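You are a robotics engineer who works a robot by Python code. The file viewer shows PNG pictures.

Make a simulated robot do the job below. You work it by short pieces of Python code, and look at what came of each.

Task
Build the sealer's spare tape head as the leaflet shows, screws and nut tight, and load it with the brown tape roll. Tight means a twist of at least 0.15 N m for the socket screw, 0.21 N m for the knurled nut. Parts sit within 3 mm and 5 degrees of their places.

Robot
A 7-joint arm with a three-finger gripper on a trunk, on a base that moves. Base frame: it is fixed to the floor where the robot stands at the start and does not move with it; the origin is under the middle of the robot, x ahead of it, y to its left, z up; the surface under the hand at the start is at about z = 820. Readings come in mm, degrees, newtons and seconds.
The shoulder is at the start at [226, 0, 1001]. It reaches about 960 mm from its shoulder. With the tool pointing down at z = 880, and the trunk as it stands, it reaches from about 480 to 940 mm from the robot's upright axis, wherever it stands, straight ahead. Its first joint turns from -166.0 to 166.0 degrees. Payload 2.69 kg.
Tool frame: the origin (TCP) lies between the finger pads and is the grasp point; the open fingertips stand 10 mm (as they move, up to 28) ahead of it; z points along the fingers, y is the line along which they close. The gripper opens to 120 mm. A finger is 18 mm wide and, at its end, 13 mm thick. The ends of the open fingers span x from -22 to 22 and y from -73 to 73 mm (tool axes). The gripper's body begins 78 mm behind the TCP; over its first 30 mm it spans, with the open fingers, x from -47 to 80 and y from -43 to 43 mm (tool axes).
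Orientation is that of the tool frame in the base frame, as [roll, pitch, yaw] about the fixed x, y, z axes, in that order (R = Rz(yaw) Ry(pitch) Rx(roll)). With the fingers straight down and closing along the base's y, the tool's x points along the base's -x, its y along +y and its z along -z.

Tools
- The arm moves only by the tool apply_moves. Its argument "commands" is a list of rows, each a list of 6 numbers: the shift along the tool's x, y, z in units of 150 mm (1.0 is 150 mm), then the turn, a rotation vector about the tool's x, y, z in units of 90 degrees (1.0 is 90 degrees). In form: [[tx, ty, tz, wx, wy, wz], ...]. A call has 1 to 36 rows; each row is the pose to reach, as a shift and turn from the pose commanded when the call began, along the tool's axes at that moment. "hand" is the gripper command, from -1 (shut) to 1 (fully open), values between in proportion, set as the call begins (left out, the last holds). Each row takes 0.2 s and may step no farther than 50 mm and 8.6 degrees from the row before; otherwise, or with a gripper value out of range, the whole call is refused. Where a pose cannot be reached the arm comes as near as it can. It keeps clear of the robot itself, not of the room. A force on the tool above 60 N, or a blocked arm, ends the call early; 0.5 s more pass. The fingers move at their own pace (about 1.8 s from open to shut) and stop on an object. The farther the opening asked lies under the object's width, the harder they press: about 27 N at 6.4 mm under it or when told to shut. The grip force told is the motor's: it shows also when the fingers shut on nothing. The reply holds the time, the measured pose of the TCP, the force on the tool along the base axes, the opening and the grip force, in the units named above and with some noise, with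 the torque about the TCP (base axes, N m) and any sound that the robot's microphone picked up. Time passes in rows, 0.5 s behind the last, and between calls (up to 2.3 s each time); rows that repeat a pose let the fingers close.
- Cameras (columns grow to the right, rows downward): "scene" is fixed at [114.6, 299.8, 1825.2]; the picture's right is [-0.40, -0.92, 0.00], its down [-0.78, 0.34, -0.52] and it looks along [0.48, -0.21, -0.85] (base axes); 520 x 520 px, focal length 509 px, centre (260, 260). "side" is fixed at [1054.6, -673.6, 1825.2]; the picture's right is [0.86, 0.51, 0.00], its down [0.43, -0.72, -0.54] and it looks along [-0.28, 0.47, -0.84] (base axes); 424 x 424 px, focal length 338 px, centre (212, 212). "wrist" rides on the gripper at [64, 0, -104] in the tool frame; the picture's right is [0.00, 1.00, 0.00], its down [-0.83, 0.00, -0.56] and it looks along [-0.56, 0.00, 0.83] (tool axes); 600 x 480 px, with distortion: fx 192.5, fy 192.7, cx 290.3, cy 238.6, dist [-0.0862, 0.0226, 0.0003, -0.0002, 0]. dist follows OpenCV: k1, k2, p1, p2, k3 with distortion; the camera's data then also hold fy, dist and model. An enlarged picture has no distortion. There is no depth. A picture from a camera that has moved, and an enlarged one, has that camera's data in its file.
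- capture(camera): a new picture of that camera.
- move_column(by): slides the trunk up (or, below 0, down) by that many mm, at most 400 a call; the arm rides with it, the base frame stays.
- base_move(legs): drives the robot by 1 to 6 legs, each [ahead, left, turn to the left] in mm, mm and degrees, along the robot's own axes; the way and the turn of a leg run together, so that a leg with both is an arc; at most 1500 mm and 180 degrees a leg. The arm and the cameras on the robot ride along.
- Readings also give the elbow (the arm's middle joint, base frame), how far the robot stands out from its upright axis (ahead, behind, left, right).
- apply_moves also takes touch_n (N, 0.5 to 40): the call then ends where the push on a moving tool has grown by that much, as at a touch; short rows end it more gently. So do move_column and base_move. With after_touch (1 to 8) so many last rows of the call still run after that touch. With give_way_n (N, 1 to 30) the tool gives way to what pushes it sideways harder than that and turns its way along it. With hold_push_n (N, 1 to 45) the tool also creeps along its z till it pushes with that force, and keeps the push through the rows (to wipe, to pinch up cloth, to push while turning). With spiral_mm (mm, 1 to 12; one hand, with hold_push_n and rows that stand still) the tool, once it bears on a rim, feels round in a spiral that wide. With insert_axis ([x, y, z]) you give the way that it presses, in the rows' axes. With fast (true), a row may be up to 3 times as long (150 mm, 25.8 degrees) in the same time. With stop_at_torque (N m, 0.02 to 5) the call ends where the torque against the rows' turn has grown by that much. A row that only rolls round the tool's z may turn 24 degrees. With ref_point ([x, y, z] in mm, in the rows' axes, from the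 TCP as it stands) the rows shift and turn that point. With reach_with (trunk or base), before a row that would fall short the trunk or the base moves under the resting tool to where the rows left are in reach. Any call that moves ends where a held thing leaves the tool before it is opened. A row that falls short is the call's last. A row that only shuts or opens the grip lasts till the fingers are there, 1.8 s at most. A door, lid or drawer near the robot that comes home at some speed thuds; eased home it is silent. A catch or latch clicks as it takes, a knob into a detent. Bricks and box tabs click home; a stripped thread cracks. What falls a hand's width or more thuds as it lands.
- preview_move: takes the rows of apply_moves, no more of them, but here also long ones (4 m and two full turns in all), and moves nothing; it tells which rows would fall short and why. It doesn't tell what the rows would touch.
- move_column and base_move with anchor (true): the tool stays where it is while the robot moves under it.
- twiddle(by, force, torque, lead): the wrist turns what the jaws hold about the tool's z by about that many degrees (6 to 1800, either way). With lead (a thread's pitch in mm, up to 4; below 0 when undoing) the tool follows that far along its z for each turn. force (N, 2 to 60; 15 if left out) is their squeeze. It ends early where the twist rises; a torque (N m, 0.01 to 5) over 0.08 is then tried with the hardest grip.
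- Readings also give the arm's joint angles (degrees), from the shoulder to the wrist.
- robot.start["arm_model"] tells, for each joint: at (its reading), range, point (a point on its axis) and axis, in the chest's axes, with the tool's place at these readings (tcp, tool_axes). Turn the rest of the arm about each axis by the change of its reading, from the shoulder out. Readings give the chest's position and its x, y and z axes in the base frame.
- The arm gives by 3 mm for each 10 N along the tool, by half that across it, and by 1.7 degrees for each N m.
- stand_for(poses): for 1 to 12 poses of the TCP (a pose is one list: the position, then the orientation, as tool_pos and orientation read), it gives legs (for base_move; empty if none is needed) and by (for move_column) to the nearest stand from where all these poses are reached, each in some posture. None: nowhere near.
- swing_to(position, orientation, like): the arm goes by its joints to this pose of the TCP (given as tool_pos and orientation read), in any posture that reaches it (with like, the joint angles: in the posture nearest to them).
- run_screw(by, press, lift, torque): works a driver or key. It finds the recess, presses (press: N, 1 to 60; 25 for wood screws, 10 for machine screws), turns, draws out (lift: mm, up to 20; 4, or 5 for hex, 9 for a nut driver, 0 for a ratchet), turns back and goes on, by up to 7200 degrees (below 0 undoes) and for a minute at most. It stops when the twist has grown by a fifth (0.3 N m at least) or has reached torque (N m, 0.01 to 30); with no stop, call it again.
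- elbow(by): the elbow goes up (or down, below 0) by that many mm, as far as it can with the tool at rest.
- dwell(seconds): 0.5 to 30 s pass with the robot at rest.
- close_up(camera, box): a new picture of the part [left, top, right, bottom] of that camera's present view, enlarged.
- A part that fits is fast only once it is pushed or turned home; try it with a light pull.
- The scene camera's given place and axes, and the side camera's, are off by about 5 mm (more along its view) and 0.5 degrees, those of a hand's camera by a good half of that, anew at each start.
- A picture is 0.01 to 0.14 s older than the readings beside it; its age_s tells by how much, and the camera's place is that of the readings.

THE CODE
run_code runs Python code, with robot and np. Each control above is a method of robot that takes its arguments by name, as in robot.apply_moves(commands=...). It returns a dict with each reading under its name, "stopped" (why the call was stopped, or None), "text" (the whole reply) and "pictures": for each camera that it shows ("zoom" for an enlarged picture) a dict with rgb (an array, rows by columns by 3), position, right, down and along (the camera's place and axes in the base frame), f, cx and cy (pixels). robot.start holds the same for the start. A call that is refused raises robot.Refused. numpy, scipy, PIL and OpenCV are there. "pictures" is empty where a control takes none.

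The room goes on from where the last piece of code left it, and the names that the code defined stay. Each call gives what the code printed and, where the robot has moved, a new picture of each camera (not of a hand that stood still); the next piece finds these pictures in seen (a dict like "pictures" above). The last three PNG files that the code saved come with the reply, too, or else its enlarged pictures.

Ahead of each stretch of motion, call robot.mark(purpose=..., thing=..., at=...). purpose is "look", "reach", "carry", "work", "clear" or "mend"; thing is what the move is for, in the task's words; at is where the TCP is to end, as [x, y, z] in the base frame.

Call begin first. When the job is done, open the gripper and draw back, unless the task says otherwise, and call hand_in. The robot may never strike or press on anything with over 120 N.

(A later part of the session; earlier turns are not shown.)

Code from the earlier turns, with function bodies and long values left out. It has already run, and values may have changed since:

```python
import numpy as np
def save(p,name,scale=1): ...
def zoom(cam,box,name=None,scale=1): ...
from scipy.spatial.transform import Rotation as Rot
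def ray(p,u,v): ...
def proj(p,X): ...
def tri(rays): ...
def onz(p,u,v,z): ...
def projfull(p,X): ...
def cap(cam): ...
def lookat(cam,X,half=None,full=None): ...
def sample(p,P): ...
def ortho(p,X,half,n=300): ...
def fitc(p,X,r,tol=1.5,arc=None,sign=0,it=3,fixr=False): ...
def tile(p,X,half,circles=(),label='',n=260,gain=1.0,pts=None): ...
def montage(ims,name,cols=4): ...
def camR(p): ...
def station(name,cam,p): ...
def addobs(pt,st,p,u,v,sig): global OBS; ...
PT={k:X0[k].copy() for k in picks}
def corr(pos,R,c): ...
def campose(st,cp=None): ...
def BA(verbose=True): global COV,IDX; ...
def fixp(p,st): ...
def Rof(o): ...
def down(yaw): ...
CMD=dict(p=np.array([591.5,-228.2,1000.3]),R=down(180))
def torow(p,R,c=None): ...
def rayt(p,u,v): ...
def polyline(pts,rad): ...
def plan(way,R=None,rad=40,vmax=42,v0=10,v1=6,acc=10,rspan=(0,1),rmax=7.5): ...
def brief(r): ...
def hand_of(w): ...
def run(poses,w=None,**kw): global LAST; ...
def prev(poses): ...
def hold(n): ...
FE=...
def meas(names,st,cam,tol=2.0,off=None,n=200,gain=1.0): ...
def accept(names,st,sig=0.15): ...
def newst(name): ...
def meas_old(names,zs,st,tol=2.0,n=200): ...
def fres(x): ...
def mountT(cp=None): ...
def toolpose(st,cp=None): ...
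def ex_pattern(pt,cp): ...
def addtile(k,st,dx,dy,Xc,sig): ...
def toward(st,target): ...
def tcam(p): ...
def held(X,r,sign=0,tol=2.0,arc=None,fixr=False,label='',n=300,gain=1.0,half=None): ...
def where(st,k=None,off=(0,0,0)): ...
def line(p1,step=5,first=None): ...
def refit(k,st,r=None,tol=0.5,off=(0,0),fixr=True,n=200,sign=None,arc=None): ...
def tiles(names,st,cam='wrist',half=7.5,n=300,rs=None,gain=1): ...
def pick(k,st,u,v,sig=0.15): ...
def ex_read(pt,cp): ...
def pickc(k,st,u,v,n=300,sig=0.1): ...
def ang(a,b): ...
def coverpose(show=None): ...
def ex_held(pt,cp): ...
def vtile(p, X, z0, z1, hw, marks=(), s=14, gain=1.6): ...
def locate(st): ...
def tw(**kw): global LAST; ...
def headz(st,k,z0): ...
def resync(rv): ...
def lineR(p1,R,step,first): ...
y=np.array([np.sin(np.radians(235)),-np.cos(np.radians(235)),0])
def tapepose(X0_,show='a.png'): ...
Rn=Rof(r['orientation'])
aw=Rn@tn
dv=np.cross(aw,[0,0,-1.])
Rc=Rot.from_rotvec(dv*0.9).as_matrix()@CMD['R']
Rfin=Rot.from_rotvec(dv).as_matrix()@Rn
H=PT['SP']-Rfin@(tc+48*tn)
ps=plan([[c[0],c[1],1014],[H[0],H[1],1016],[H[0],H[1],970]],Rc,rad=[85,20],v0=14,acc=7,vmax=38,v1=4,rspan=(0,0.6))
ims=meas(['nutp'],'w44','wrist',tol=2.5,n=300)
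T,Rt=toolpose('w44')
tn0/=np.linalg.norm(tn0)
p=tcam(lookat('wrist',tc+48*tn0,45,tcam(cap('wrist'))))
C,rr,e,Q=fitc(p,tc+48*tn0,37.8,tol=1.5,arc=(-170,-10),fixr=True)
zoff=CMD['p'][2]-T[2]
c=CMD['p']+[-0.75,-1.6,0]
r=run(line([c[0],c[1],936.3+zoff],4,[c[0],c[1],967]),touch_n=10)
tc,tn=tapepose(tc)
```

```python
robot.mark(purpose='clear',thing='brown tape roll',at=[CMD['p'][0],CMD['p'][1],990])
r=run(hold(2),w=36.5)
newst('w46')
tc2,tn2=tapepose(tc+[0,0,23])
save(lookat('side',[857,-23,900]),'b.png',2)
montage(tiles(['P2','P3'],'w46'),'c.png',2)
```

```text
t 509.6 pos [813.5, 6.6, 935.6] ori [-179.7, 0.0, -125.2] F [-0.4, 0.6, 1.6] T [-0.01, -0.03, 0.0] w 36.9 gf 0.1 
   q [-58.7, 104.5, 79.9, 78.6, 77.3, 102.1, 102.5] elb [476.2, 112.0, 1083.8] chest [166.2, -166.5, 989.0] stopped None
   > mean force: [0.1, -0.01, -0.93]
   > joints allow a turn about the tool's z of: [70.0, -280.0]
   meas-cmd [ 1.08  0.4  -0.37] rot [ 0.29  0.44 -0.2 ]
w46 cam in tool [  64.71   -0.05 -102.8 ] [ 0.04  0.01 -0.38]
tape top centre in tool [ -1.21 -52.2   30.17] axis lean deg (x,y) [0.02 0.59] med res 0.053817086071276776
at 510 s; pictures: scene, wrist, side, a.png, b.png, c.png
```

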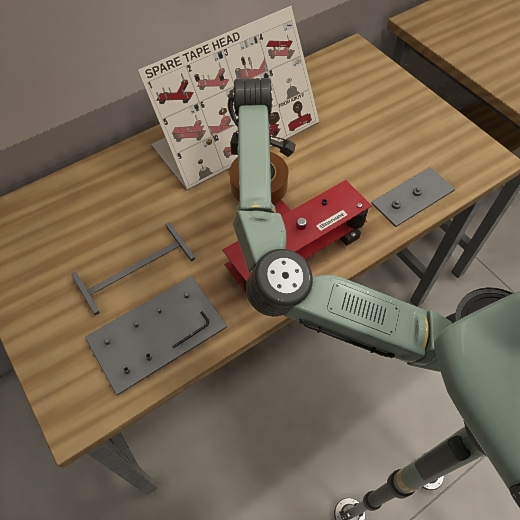

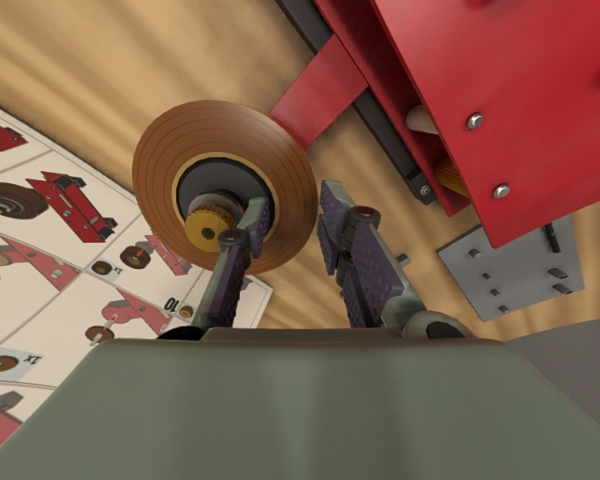

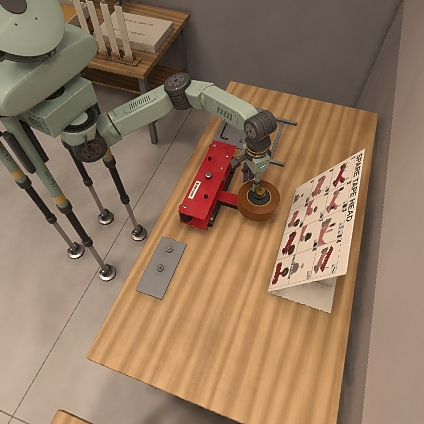

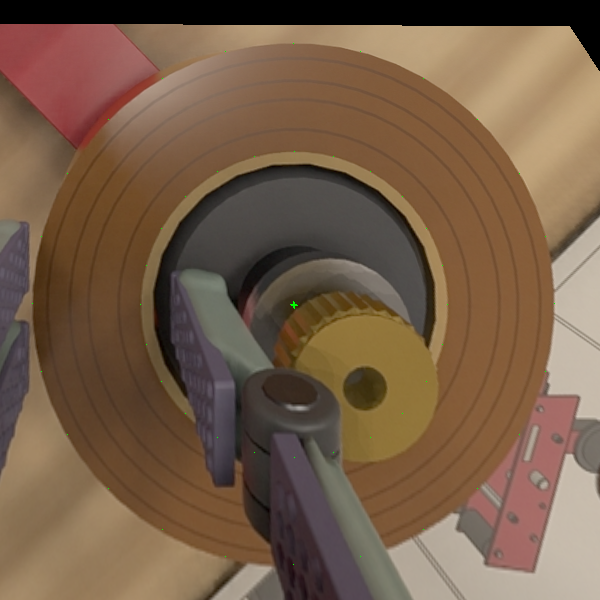

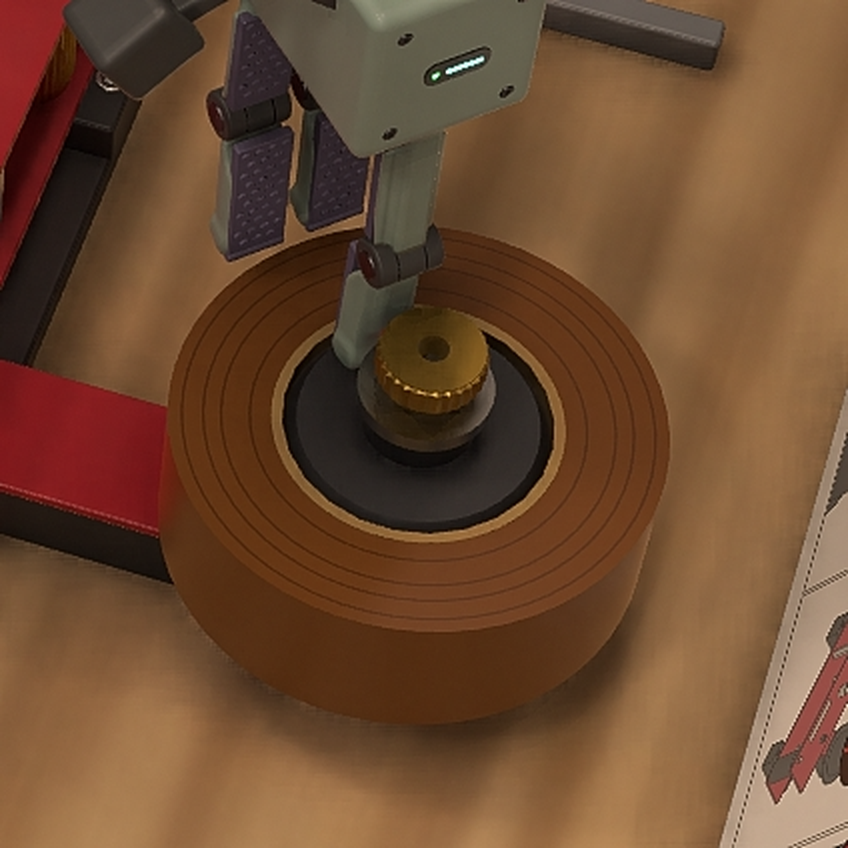

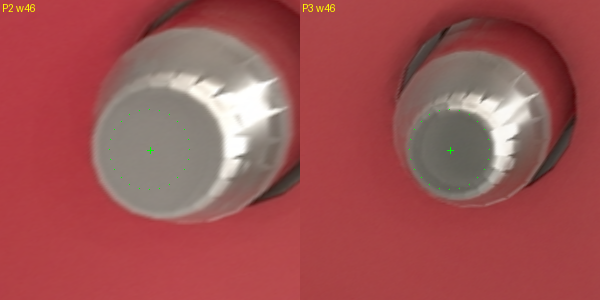

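```python
c=CMD['p'].copy();o=c+4*y
ps=plan([[o[0],o[1],c[2]+12],[o[0],o[1],1025],[690,-150,1045]],down(225),rad=[6,45],v0=8,rspan=(0.3,1))
prev(ps);k=next(i for i,(p,_) in enumerate(ps) if p[2]>985)+1
robot.mark(purpose='clear',thing='brown tape roll',at=[690,-150,1045])
r=run(ps[:k]);r=run(ps[k:],w=120)
zoom('scene',[215,140,345,300],'a.png',2);zoom('side',[170,135,290,255],'b.png',2.4)
```

```text
11 rows; every row is in reach
t 510.9 pos [803.3, 1.1, 1016.4] ori [-179.7, 0.0, -125.2] F [-0.2, 0.8, -0.1] T [-0.01, 0.0, 0.02] w 36.9 gf 0.0 
   q [-57.1, 110.9, 75.7, 72.9, 73.1, 108.5, 103.7] elb [478.8, 90.4, 1123.2] chest [166.3, -166.4, 988.9] stopped None
   > joints allow a turn about the tool's z of: [70.0, -280.0]
   meas-cmd [0.78 1.42 0.08] rot [ 0.29  0.43 -0.13]
t 512.7 pos [690.7, -147.5, 1044.3] ori [-179.9, -0.1, -135.0] F [-0.7, -0.5, 0.0] T [-0.03, 0.03, -0.01] w 120.2 gf 0.0 
   q [-59.9, 115.1, 65.4, 99.8, 59.3, 107.5, 84.6] elb [454.7, 92.6, 1156.3] chest [166.2, -166.4, 989.1] stopped None
   > joints allow a turn about the tool's z of: [90.0, -260.0]
   meas-cmd [ 0.7  2.5 -0.7] rot [-0.14 -0.    0.  ]
at 513 s; pictures: scene, wrist, side, a.png, b.png
```

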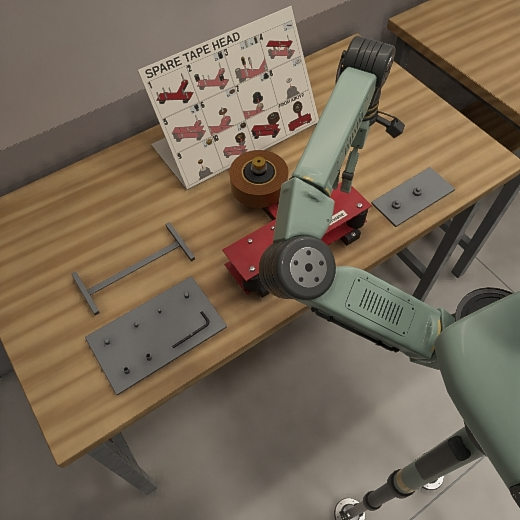

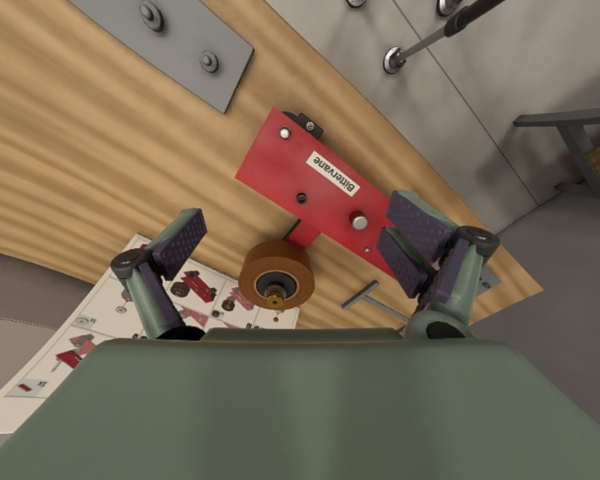

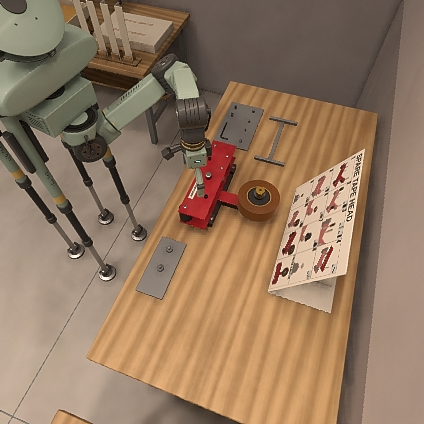

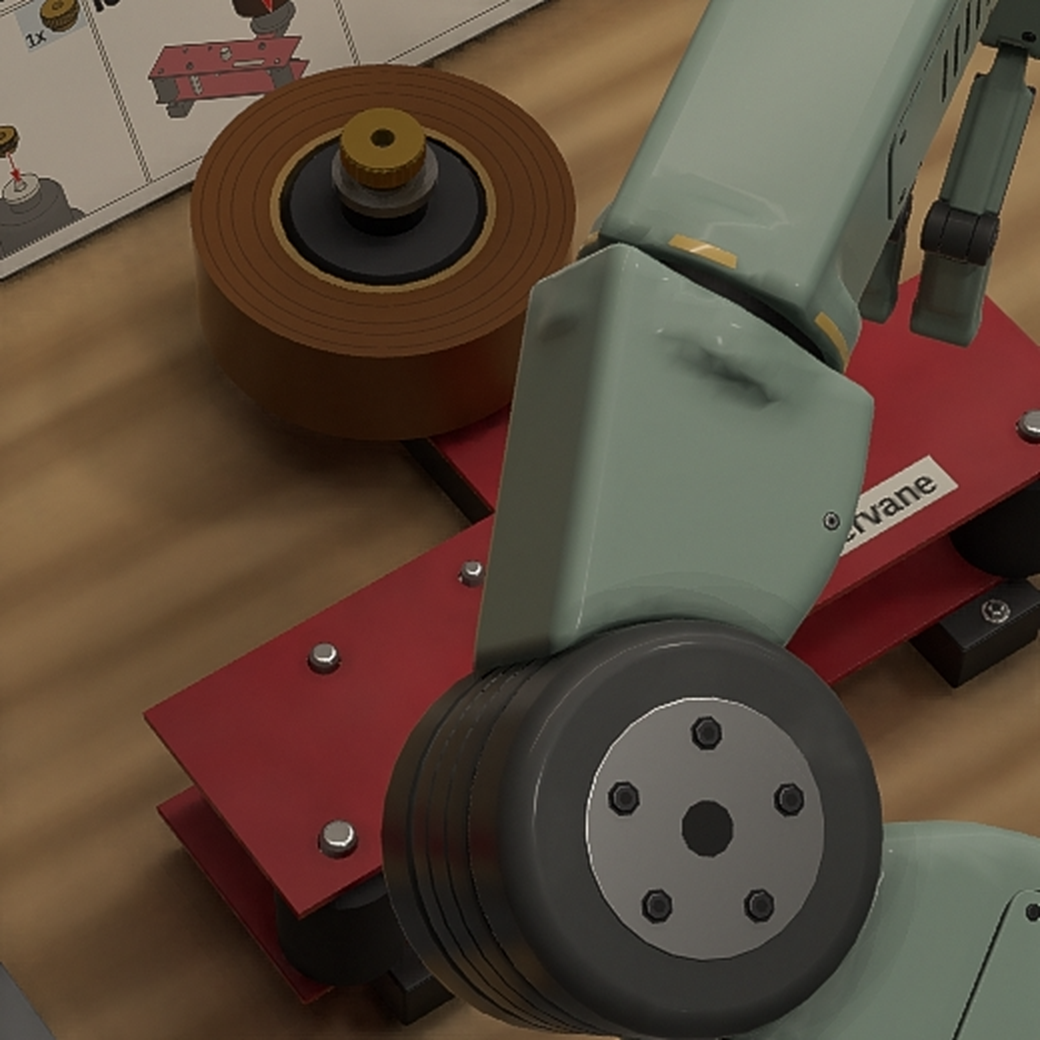

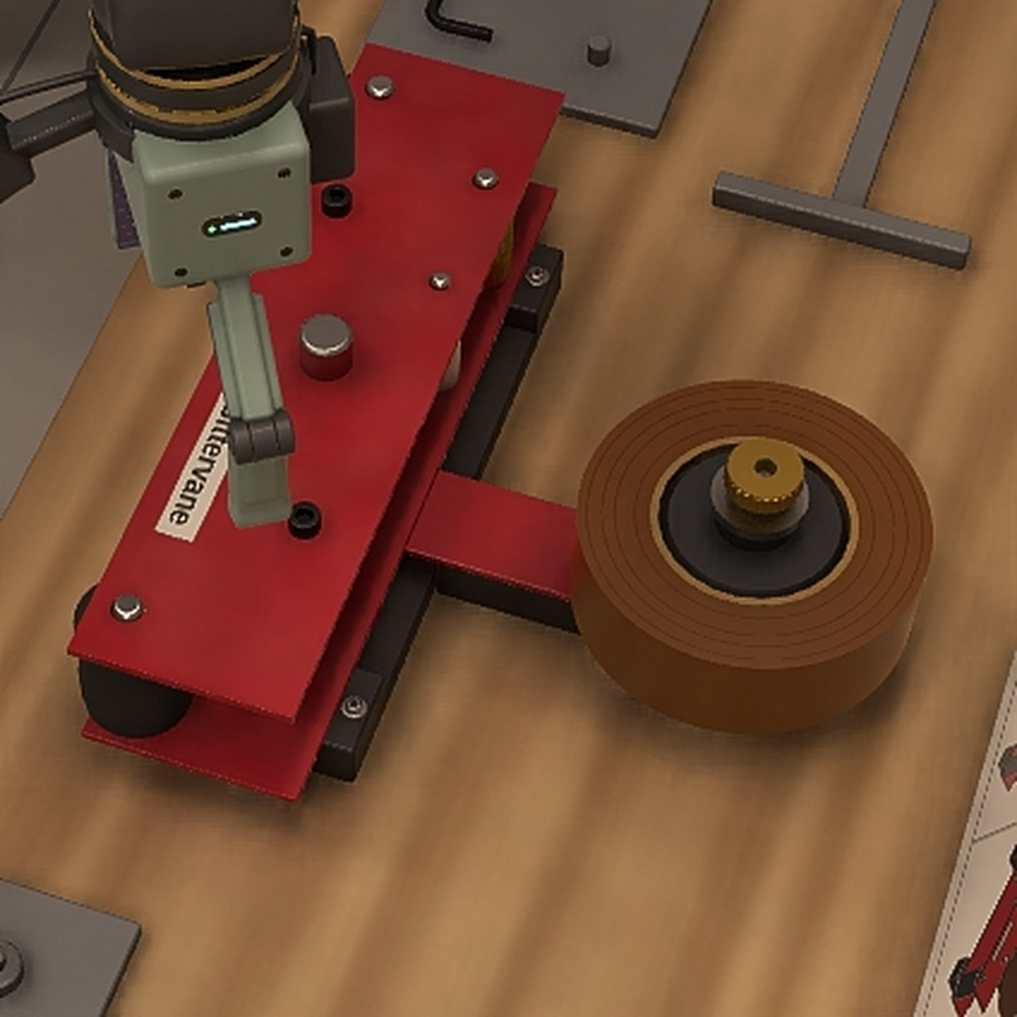

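```python
for nm,X,r_,sg,tol in [('roll',np.array([857.05,-23.1,905.]),41,-1,1.5),('nut',np.array([857.05,-23.1,939.8]),4.3,1,1.2)]:
    rays=[]
    for cam in ['scene','side']:
        p=fixp(lookat(cam,X,r_+8,fixp(cap(cam),cam)),cam);C,rr,e,Q=fitc(p,X,r_,tol=tol,sign=sg);rays.append(ray(p,*proj(p,C)));print(nm,cam,C,round(rr,2),round(e,2))
    print(nm,tri(rays))
print('spindle axis',PT['SP'][:2])
zoom('scene',[245,145,275,185],'a.png',1)
```

```text
roll scene [856.69 -22.71 905.  ] 41.02 0.04
roll side [856.64 -22.59 905.  ] 41.05 0.04
roll (array([856.65, -22.67, 905.08]), [0.02791796758779613, 0.027917967587705088])
nut scene [857.17 -23.11 939.8 ] 4.25 0.04
nut side [857.24 -23.23 939.8 ] 4.24 0.04
nut (array([857.23, -23.15, 939.71]), [0.018099525624176122, 0.018099525624258907])
spindle axis [857.05 -23.09]
at 513 s; pictures: a.png
```

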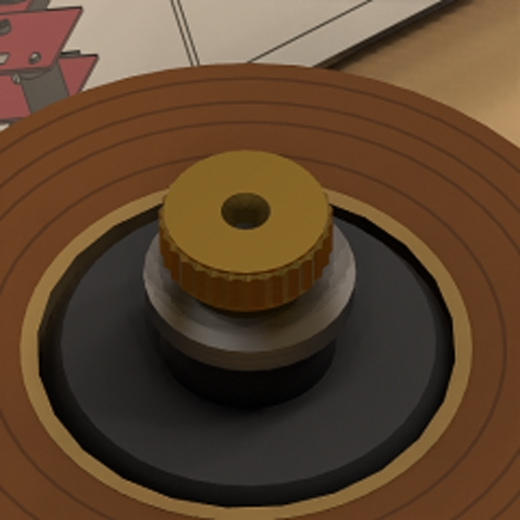

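Request:
hand_in()

```text
Handed in.
```

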